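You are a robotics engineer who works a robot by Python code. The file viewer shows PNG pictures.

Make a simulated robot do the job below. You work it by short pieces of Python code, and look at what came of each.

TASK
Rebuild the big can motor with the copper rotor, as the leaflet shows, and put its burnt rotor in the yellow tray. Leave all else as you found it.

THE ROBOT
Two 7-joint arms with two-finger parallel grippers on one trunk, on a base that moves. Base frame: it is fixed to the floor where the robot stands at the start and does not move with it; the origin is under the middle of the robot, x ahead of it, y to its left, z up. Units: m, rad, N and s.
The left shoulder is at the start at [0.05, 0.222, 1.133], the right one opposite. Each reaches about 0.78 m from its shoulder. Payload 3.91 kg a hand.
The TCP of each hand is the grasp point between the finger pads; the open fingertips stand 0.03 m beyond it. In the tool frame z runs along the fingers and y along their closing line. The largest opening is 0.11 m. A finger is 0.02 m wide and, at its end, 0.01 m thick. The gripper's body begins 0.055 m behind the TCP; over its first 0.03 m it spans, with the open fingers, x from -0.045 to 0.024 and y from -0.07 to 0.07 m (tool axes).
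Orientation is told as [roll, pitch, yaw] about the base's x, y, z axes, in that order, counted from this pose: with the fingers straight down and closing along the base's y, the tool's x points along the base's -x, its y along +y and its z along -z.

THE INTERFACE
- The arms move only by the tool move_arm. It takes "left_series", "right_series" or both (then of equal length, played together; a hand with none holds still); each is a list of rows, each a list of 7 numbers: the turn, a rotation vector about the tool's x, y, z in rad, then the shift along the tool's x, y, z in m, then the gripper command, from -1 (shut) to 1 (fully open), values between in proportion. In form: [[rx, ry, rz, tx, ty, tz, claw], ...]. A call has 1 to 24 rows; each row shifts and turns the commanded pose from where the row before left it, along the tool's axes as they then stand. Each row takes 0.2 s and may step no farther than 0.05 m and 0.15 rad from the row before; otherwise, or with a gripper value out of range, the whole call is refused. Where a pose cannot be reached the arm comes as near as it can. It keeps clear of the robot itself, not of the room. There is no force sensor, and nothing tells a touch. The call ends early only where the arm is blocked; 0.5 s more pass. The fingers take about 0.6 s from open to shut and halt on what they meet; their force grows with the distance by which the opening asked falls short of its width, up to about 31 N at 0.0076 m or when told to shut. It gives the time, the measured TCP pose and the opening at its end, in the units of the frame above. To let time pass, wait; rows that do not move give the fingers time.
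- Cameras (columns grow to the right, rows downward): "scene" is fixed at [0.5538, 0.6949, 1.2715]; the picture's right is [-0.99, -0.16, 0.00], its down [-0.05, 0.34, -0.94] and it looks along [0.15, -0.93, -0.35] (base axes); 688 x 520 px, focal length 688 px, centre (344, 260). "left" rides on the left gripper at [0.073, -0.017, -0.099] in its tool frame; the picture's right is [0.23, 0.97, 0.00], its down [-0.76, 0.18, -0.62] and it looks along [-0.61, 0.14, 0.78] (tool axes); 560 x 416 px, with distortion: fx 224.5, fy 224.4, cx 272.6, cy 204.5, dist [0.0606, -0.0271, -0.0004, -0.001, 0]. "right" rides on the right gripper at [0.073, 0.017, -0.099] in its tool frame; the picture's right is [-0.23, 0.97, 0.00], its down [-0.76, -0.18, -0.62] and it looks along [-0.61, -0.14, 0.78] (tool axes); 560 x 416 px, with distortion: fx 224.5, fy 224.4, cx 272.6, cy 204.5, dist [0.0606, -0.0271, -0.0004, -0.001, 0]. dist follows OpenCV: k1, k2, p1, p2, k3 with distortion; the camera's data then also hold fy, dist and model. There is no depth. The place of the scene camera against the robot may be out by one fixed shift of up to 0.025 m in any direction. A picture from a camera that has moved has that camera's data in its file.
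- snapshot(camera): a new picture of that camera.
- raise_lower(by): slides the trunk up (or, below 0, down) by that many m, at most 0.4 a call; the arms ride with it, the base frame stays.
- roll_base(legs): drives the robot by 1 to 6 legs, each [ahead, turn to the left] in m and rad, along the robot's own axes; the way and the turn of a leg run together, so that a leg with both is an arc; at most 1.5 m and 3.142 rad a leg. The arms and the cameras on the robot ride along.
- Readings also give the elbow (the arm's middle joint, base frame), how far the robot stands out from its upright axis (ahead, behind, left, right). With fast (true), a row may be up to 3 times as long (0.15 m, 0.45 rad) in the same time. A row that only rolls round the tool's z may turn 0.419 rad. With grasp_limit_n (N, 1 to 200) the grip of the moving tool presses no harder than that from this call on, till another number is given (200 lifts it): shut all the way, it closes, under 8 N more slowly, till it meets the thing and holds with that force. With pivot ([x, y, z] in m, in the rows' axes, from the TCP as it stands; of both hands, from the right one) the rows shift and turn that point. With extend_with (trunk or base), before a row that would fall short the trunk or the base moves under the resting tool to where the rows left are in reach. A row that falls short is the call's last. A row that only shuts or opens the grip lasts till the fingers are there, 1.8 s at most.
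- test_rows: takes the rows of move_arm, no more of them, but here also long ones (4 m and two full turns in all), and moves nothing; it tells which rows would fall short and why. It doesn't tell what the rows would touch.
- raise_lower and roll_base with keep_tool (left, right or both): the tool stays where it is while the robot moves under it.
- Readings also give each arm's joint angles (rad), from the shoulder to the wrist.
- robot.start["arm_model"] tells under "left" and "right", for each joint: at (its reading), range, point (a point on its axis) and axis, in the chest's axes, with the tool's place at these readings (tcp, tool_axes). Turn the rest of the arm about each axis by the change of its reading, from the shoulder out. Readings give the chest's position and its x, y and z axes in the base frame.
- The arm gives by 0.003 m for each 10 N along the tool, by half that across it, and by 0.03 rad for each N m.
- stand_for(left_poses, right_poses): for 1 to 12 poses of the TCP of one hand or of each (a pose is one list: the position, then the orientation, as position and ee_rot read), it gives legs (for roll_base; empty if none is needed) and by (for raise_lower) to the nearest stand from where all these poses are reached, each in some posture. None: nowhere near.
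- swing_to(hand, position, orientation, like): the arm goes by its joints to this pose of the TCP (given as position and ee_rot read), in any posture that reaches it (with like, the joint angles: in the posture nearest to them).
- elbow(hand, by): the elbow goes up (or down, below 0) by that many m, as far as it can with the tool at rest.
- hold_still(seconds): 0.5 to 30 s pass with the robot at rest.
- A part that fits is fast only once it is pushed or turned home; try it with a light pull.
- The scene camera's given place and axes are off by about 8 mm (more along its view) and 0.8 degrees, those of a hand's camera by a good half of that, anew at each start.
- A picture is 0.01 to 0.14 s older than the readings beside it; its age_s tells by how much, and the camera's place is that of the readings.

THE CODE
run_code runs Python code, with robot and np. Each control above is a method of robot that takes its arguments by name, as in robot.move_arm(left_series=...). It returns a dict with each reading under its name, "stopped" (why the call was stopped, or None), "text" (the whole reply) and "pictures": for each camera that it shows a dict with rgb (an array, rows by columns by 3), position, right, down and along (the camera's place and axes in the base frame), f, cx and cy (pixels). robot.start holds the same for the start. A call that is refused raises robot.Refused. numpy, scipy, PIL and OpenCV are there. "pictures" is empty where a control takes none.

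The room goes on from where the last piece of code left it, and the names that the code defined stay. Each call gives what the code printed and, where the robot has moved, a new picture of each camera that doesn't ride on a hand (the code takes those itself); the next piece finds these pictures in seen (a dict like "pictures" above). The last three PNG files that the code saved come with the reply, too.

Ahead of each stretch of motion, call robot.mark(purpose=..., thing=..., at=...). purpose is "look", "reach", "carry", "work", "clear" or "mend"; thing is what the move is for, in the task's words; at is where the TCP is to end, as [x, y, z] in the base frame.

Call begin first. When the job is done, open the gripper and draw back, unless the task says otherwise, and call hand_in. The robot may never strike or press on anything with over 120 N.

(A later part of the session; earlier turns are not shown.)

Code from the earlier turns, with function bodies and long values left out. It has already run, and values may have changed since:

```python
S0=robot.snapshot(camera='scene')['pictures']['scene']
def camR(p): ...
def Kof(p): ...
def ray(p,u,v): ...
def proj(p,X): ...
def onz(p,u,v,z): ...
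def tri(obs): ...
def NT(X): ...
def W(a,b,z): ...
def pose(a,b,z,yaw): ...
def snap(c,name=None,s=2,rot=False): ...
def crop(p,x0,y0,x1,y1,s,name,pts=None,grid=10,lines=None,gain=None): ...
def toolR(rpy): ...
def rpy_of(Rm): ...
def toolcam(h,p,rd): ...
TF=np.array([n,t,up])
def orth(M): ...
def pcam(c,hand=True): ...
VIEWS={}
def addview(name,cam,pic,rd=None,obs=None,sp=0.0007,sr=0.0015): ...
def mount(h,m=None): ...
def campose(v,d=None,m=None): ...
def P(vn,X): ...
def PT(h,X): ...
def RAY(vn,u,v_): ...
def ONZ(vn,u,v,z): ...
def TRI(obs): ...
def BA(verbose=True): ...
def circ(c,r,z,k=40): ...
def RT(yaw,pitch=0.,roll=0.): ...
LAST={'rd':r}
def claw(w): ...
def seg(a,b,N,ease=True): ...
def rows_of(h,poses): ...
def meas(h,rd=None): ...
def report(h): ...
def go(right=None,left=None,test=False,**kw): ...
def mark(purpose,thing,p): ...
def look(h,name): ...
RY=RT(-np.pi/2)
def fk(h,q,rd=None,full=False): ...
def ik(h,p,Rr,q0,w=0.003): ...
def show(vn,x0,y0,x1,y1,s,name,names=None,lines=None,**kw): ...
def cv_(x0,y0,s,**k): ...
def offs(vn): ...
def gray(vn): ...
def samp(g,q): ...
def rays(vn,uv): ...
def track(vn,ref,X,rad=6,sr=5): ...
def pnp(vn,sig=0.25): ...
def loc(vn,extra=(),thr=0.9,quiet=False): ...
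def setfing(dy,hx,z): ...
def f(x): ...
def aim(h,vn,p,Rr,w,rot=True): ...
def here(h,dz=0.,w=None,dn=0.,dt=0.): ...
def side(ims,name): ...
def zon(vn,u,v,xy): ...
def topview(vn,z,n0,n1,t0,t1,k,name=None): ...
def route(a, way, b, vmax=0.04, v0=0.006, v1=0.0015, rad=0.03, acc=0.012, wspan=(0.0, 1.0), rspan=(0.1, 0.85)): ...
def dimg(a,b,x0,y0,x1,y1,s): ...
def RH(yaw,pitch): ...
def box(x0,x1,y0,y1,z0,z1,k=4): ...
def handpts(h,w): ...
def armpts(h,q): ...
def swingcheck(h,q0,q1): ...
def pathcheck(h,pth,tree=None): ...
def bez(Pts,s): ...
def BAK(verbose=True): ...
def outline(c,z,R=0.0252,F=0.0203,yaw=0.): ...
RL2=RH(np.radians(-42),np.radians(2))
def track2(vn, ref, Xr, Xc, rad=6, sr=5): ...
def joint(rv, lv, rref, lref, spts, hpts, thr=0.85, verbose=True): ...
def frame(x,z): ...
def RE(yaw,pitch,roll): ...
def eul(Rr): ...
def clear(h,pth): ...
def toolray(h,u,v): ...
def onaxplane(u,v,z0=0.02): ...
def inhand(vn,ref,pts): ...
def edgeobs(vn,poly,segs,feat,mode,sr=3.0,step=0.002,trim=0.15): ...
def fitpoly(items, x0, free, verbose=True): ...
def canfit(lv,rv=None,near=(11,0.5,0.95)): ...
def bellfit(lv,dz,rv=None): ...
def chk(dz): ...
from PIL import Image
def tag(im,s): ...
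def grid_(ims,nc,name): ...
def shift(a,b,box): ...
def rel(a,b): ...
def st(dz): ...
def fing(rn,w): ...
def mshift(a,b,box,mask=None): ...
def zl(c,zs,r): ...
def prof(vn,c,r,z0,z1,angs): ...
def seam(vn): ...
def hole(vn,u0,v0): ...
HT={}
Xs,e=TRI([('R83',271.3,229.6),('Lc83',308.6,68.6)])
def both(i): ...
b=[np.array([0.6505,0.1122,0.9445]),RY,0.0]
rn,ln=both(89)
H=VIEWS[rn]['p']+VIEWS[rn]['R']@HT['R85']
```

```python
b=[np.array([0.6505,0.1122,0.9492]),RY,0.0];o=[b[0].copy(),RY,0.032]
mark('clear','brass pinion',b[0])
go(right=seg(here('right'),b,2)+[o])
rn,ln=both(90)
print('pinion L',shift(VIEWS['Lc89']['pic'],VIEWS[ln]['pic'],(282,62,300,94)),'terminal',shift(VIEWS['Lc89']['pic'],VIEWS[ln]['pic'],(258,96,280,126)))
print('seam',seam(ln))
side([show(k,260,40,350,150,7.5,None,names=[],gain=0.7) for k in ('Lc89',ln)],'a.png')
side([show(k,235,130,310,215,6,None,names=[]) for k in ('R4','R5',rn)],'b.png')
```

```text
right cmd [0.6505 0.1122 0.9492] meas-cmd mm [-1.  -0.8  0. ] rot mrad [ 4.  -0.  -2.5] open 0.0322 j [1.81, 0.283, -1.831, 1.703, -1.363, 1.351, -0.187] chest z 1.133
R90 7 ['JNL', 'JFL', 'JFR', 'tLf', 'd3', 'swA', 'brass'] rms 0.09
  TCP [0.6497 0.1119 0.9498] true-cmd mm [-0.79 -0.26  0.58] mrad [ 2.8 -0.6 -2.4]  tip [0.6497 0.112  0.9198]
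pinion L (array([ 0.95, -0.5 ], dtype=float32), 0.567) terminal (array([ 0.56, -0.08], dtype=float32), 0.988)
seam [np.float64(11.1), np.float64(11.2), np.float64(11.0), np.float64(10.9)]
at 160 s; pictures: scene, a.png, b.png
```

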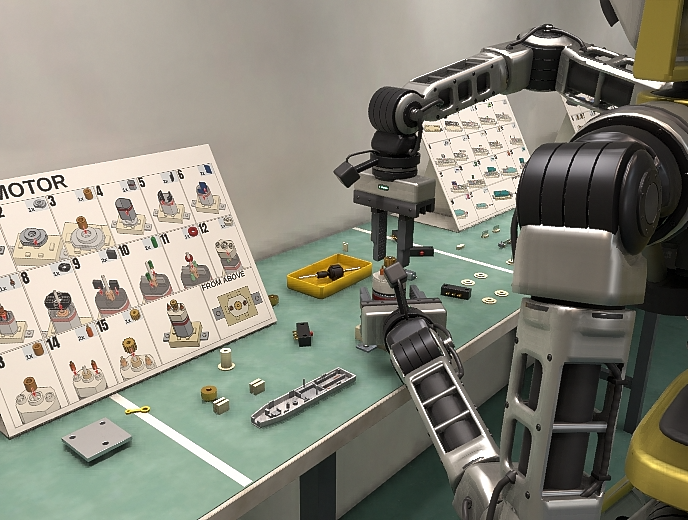

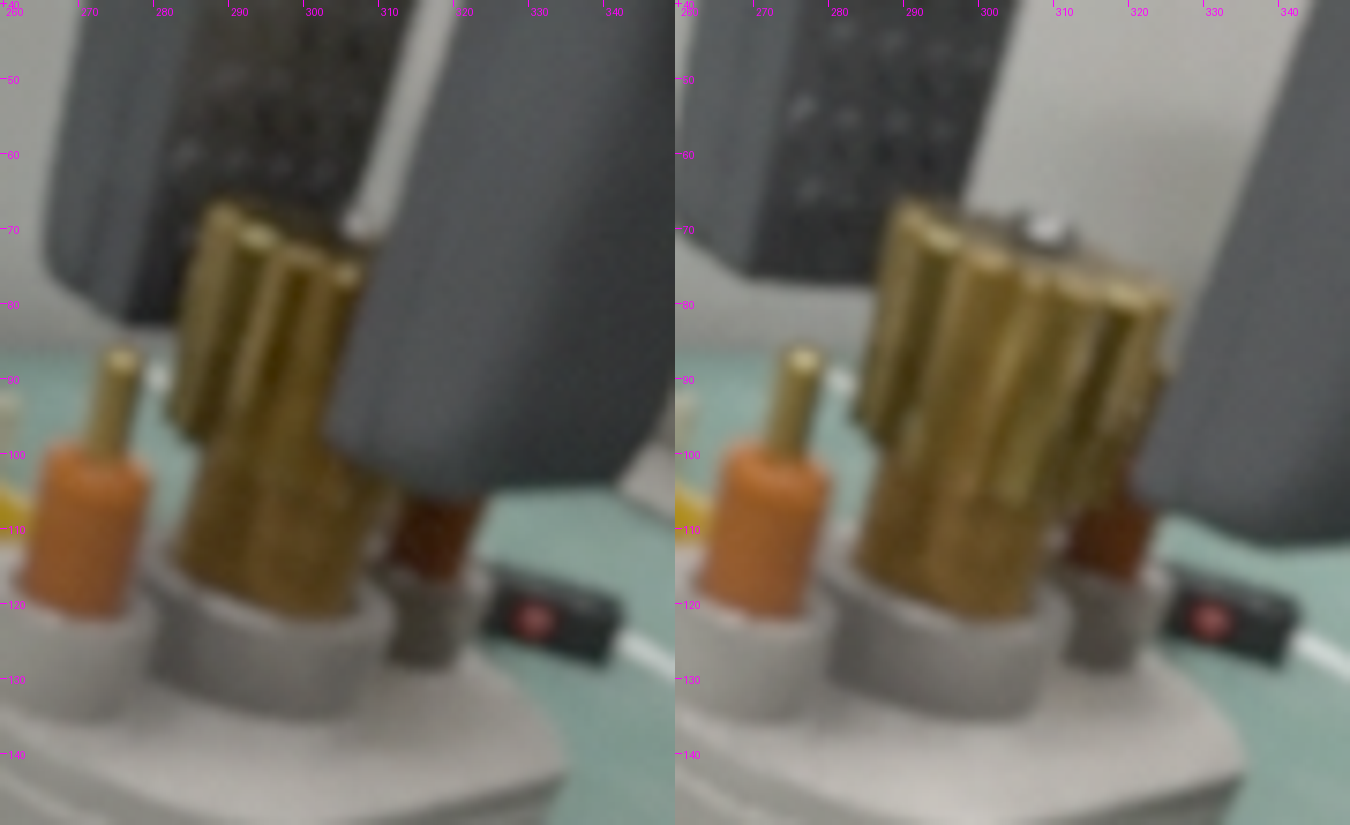

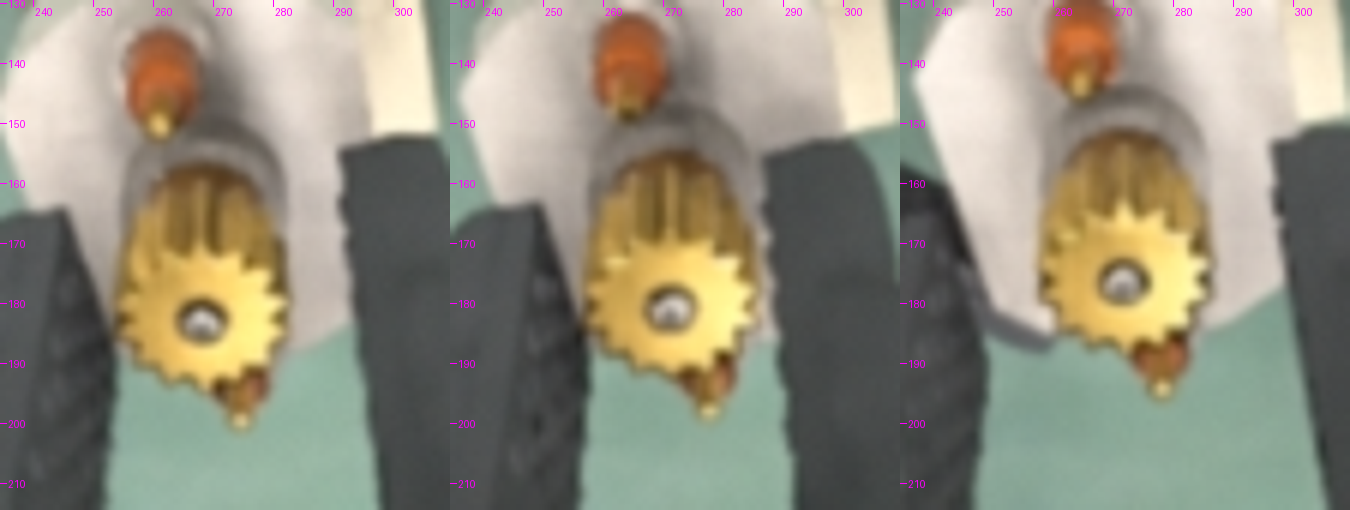

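```python
aL=here('left');aR=here('right');zL=RL2[:,2]
pL1=aL[0]-0.075*zL+np.array([0,0,0.012]);pL2=np.array([0.520,0.205,0.965])
bL=[pL2,RL2,0.11];bR=[np.array([0.615,0.050,1.06]),RY,0.11]
rowsL=route(aL,[pL1],bL,vmax=0.035,v0=0.008,v1=0.004,rad=0.03,wspan=(0.35,0.9))
rowsR=route(aR,[aR[0]+np.array([0,0,0.07])],bR,vmax=0.035,v0=0.008,v1=0.004,rad=0.035,wspan=(0.25,0.9))
for r in rowsL: print('L',r[0].round(3),round(r[2],3))
for r in rowsR: print('R',r[0].round(3),round(r[2],3))
print(P('S',np.array([[0.65,0.114,0.87],pL2,pL2+0.03*zL,pL2-0.07*zL+0.07*RL2[:,1],pL2-0.07*zL-0.07*RL2[:,1]])))
print(LAST['rd']['left_elbow'],TF@np.array(LAST['rd']['left_elbow']))
go(right=rowsR,left=rowsL,test=True)
```

```text
L [0.63  0.132 0.87 ] 0.064
L [0.617 0.144 0.874] 0.064
L [0.596 0.162 0.879] 0.064
L [0.573 0.179 0.894] 0.075
L [0.554 0.189 0.918] 0.09
L [0.537 0.197 0.942] 0.105
L [0.527 0.202 0.956] 0.11
L [0.522 0.204 0.962] 0.11
L [0.52  0.205 0.965] 0.11
R [0.65  0.112 0.956] 0.032
R [0.65  0.112 0.974] 0.032
R [0.649 0.11  1.003] 0.046
R [0.641 0.095 1.029] 0.072
R [0.627 0.072 1.046] 0.098
R [0.62  0.059 1.054] 0.11
R [0.617 0.053 1.058] 0.11
R [0.615 0.05  1.06 ] 0.11
[[388.2162 293.5869]
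 [429.4593 272.9907]
 [423.7961 265.0405]
 [503.7057 291.2046]
 [383.5457 296.3922]]
[0.4416, 0.2139, 0.8457] [0.259  0.4168 0.8457]
left hand would fall short: row 6, 7, 8 (row 6: joint 4 at its end (1 is at the shoulder); short by 0.007 m and 0.0 rad; the last pose is in reach with the trunk moved by 0.05 m; with extend_with the robot looks for a place from which the rows are in reach)
at 160 s; pictures: scene
```

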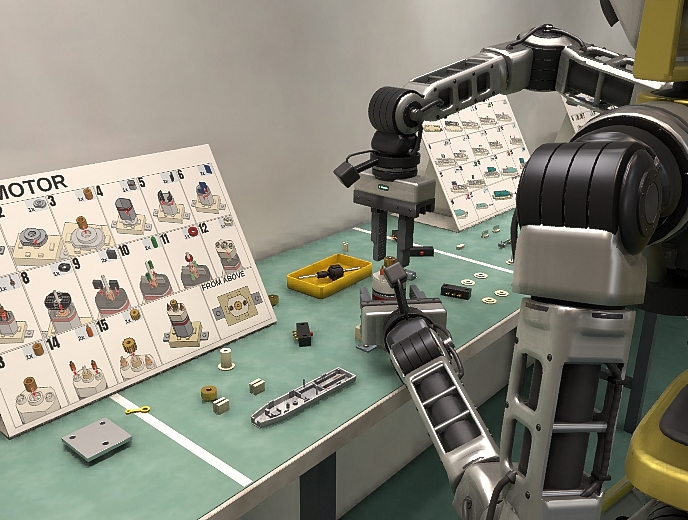

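```python
pL1=aL[0]-0.075*zL+np.array([0,0,0.012]);pL2=np.array([0.570,0.270,0.965])
bL=[pL2,RL2,0.11]
rowsL=route(aL,[pL1],bL,vmax=0.035,v0=0.008,v1=0.004,rad=0.03,wspan=(0.35,0.9))
for r in rowsL: print('L',r[0].round(3),round(r[2],3))
print(P('S',np.array([[0.65,0.114,0.87],pL2,pL2+0.03*zL,pL2-0.07*zL+0.07*RL2[:,1],pL2-0.07*zL-0.07*RL2[:,1]])))
go(right=rowsR,left=rowsL,test=True)
```

```text
L [0.629 0.132 0.87 ] 0.064
L [0.615 0.145 0.874] 0.064
L [0.592 0.167 0.881] 0.064
L [0.578 0.193 0.898] 0.075
L [0.575 0.22  0.921] 0.09
L [0.572 0.246 0.944] 0.105
L [0.571 0.26  0.957] 0.11
L [0.57  0.267 0.962] 0.11
L [0.57  0.27  0.965] 0.11
[[388.2162 293.5869]
 [364.6076 277.5341]
 [360.9674 269.2914]
 [435.5291 296.4508]
 [311.4169 301.8593]]
every row is in reach
at 160 s; pictures: scene
```

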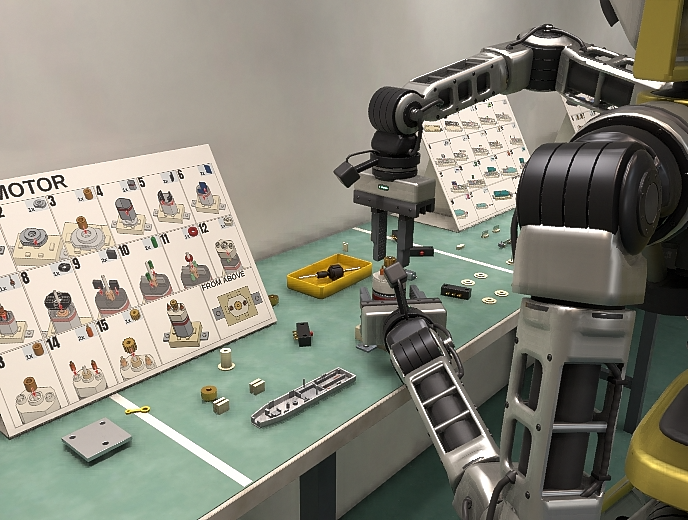

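```python
mark('clear','big can motor',bR[0])
go(right=rowsR,left=rowsL)
pr=look('right','R91');VIEWS['R91']['ref']=False
pl=look('left','Lc91');VIEWS['Lc91']['ref']=False
Image.fromarray(pr['rgb']).resize((1400,1040),Image.BICUBIC).save('a.png')
Image.fromarray(pl['rgb']).resize((1400,1040),Image.BICUBIC).save('b.png')
SF=snap('scene')
S_first=S0 if isinstance(S0,dict) and 'rgb' in S0 else robot.start['pictures']['scene']
side([crop(S_first,0,150,560,520,1.25,None,grid=0),crop(SF,0,150,560,520,1.25,None,grid=0)],'c.png')
```

```text
right cmd [0.615 0.05  1.06 ] meas-cmd mm [ 0.9  0.1 -0.1] rot mrad [ 4.  -0.  -0.5] open 0.1102 j [2.025, 0.517, -1.7, 1.89, -1.166, 1.543, -0.215] chest z 1.1329
left cmd [0.57  0.27  0.965] meas-cmd mm [-0.7 -1.3  2.1] rot mrad [-1.   5.8 -3.7] open 0.1094 j [-0.564, 0.89, -0.063, 2.51, -2.176, 0.133, -0.286] chest z 1.1329
at 162 s; pictures: scene, a.png, b.png, c.png
```

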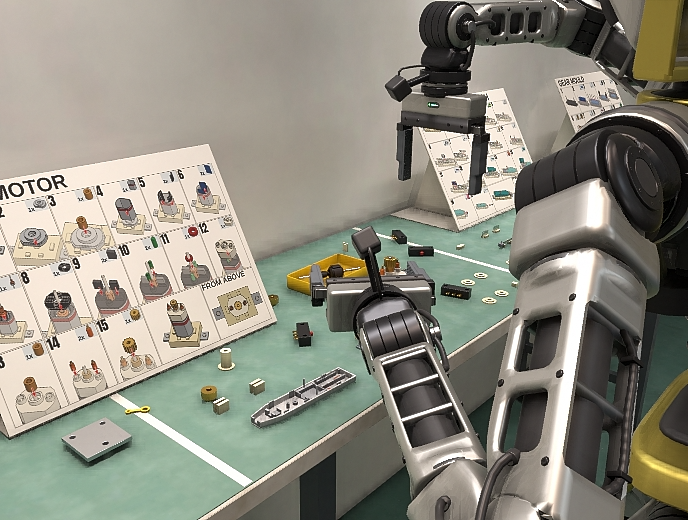

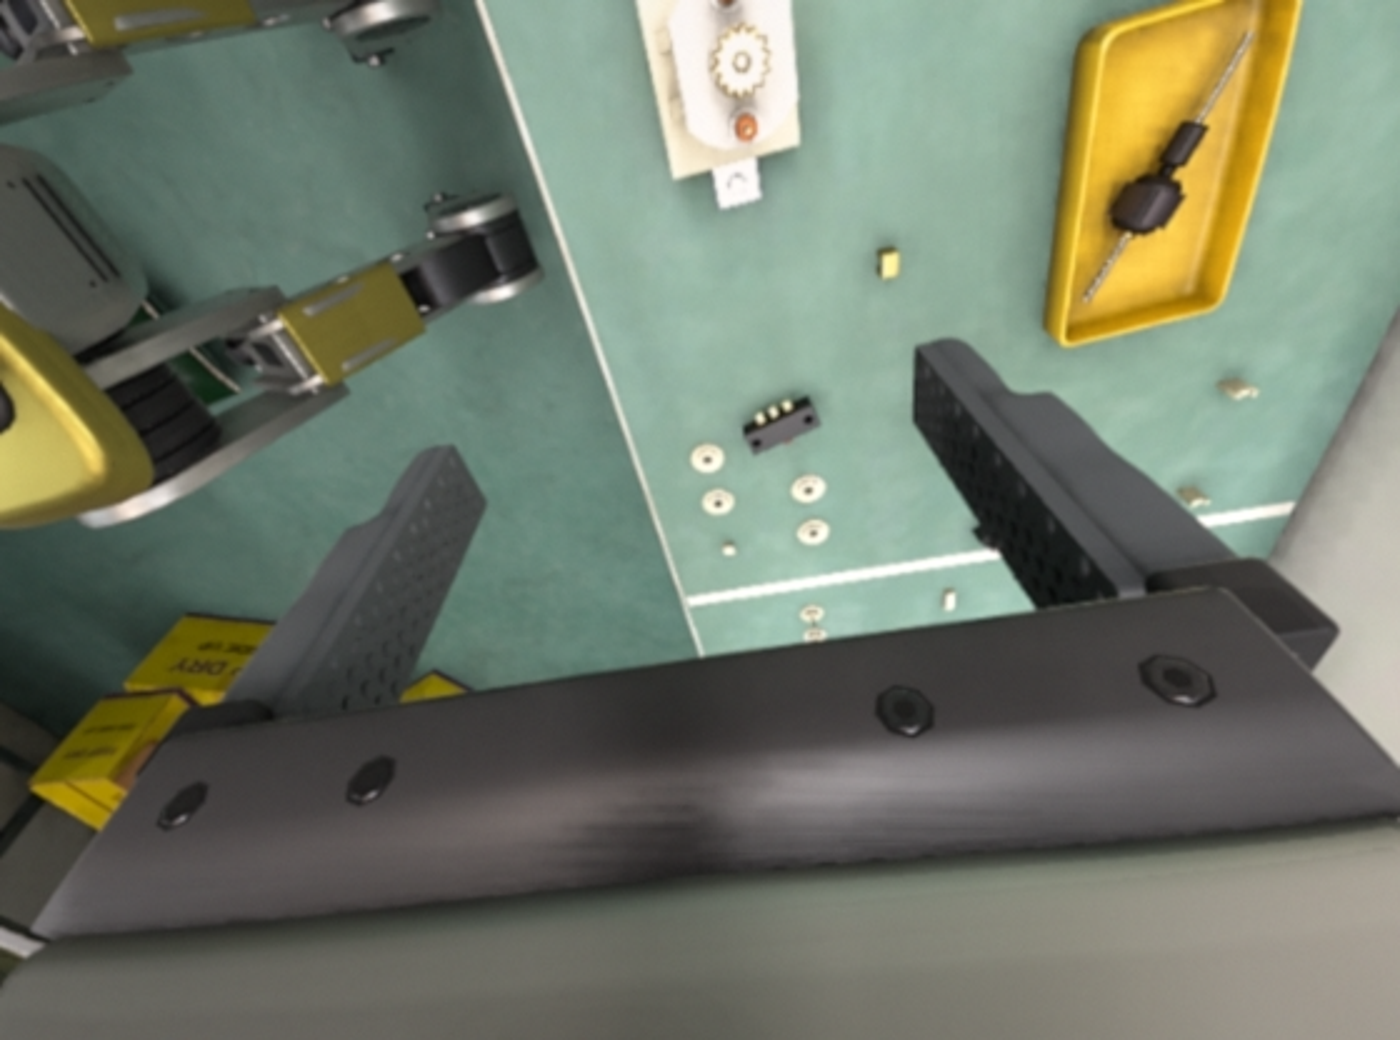

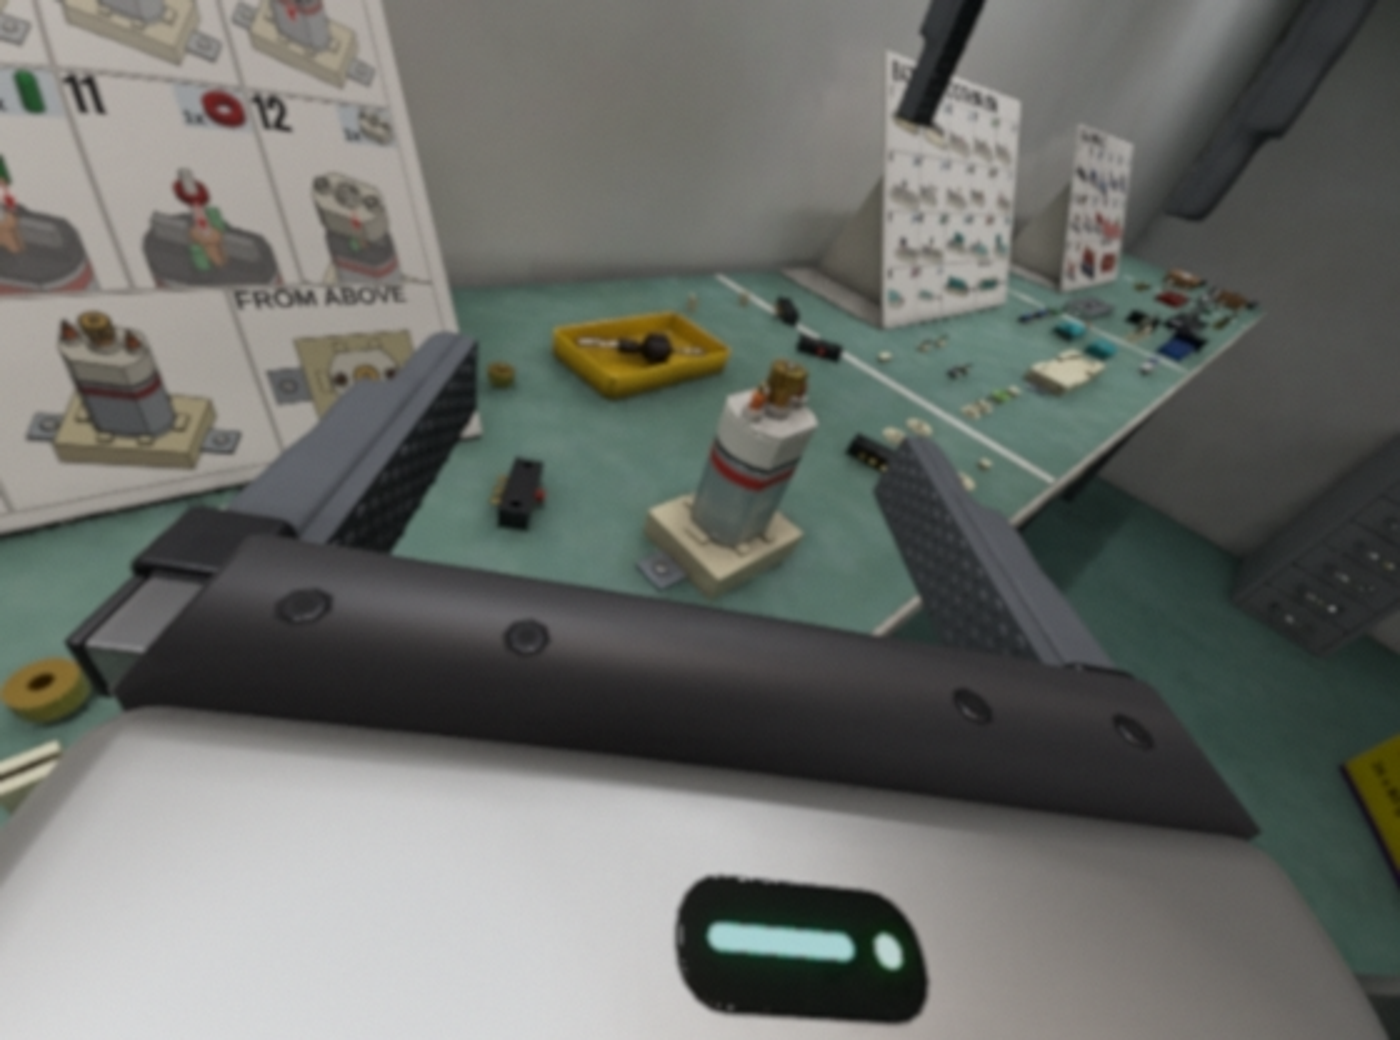

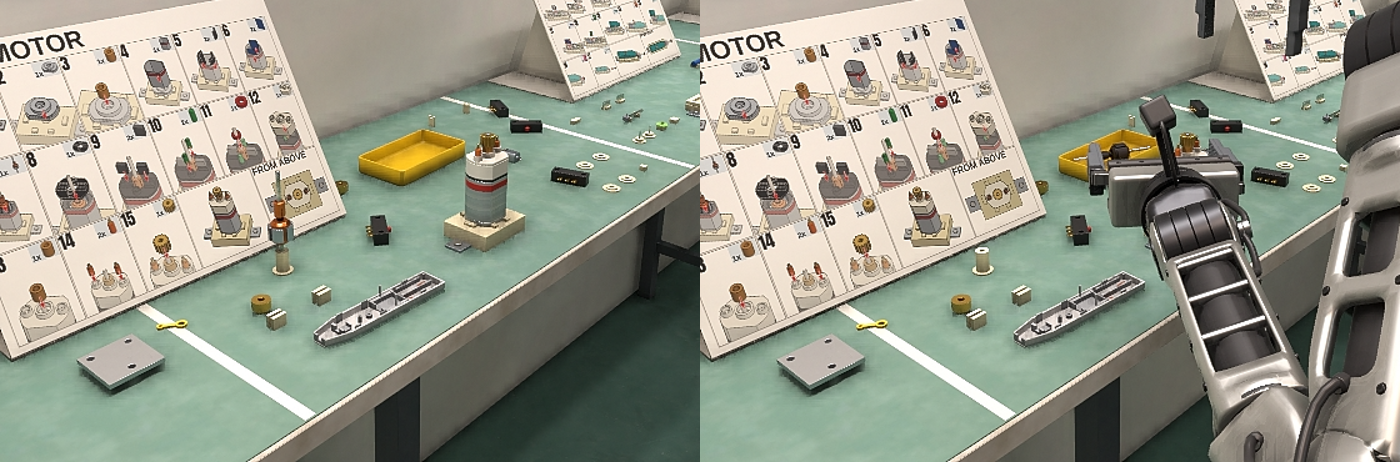

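```python
dimg(SF,S_first,0,180,560,500,2.4).save('a.png')
print('pinion',shift(S_first,SF,(381,252,401,268)),'ref switch',shift(S_first,SF,(405,243,437,260)))
side([crop(S_first,370,240,430,290,10,None),crop(SF,370,240,430,290,10,None)],'b.png')
side([crop(VIEWS['Lc91']['pic'],245,125,345,245,8,None,gain=0.8),crop(VIEWS['R2']['pic'],150,0,560,300,1.5,None,grid=0)],'c.png')
```

```text
pinion (array([-0.2 , -0.04], dtype=float32), 0.936) ref switch (array([0.01, 0.02], dtype=float32), 0.999)
at 162 s; pictures: a.png, b.png, c.png
```

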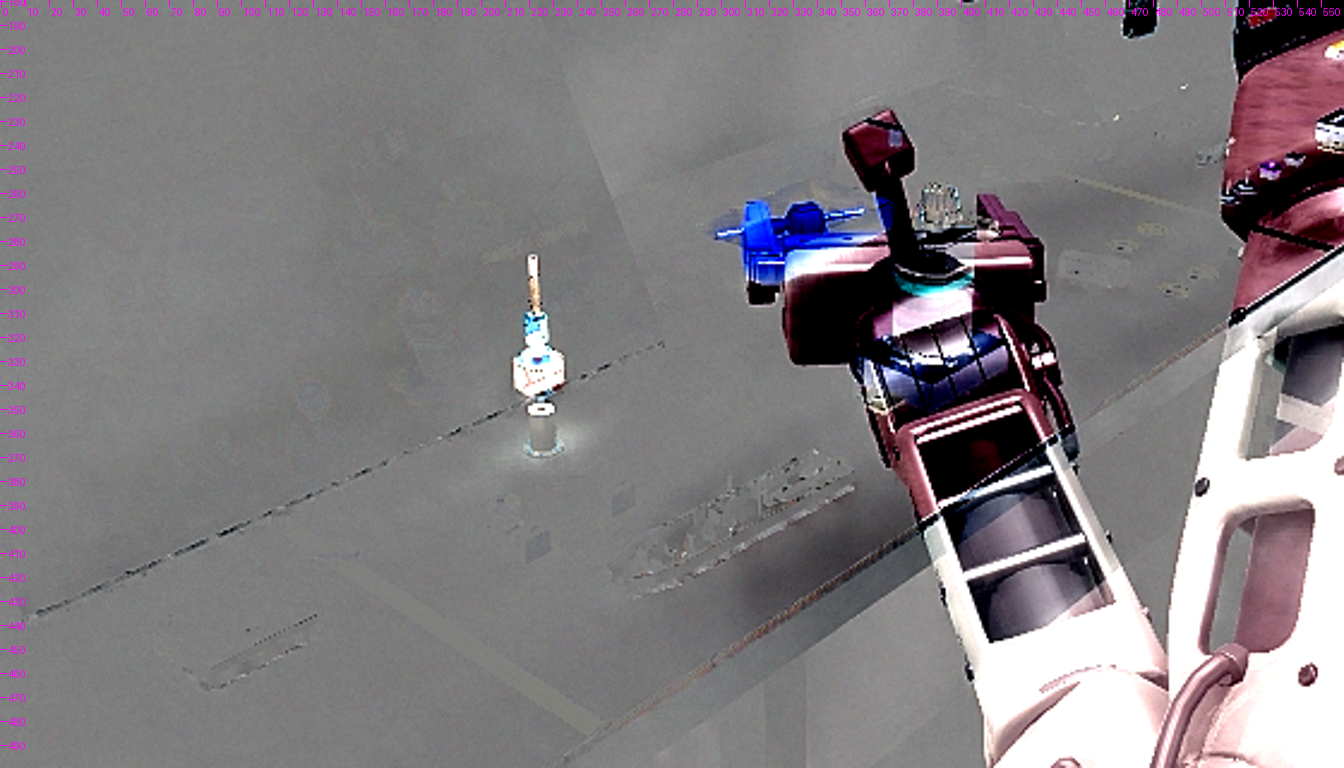

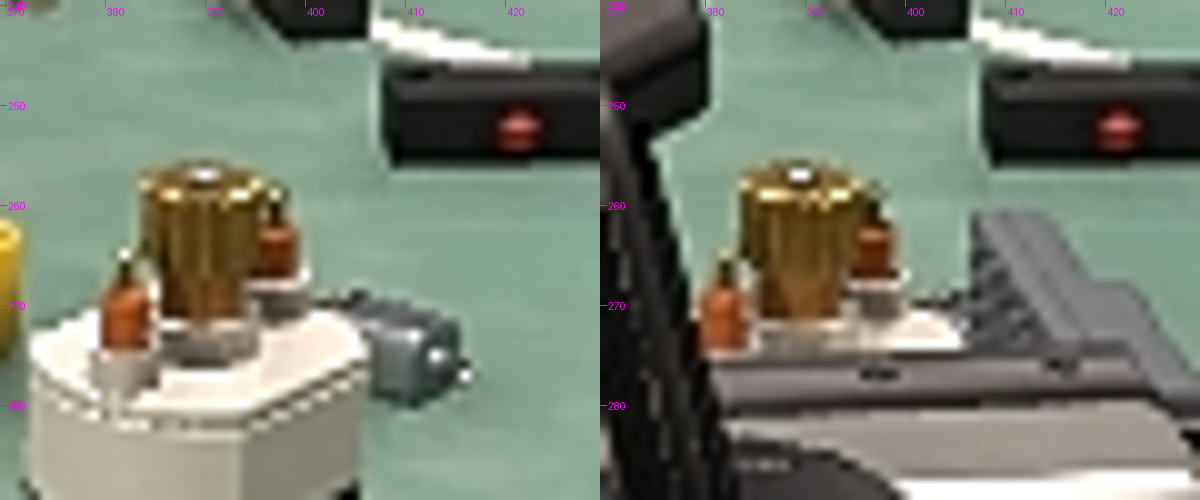

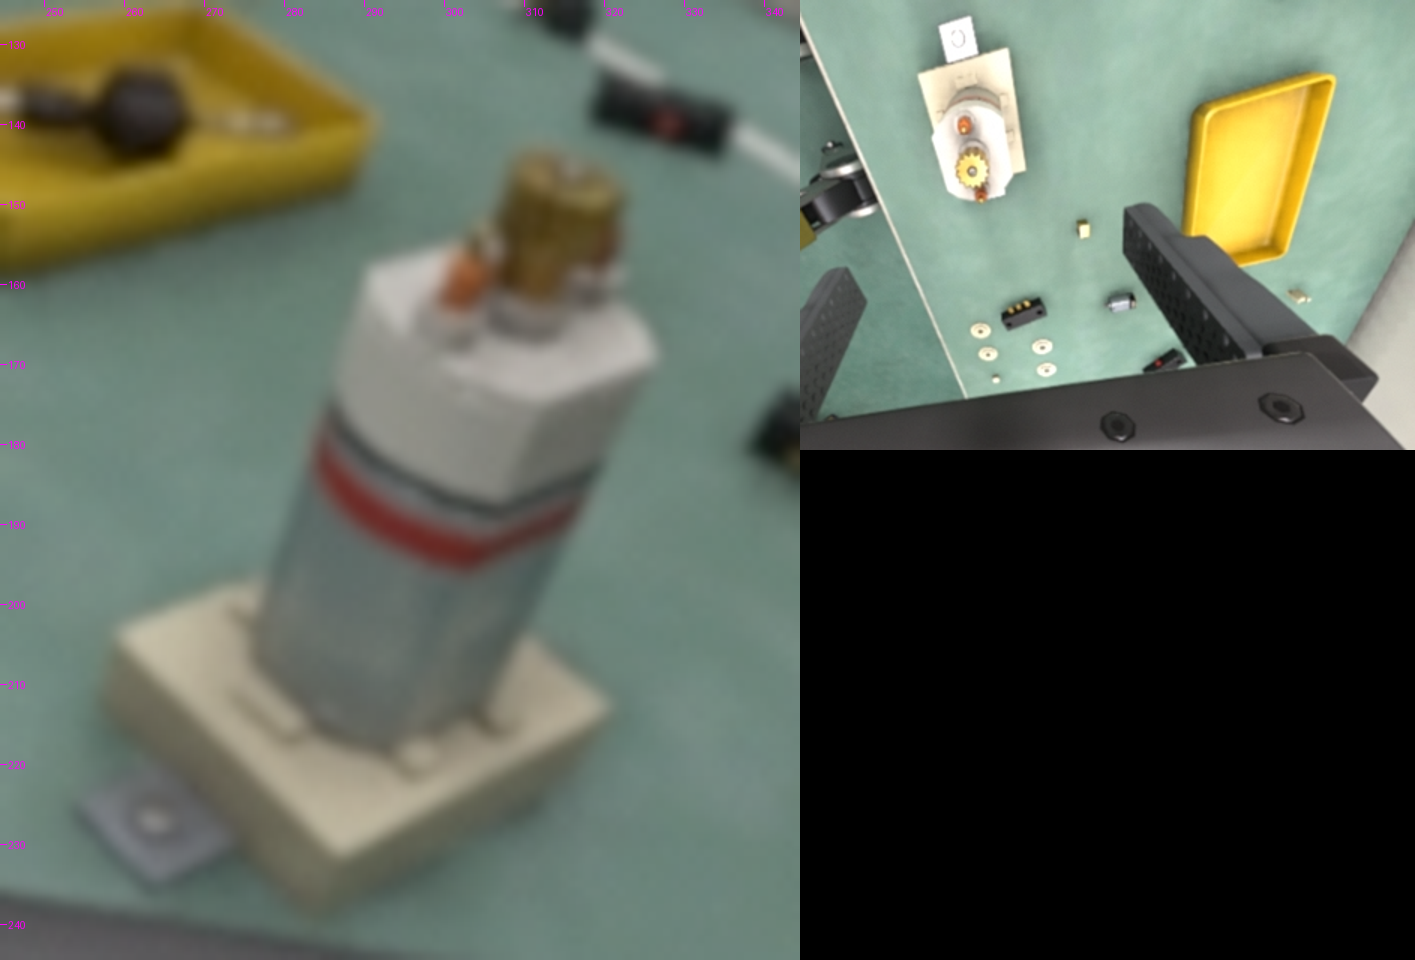

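Request:
hand_in()

```text
Handed in.
```

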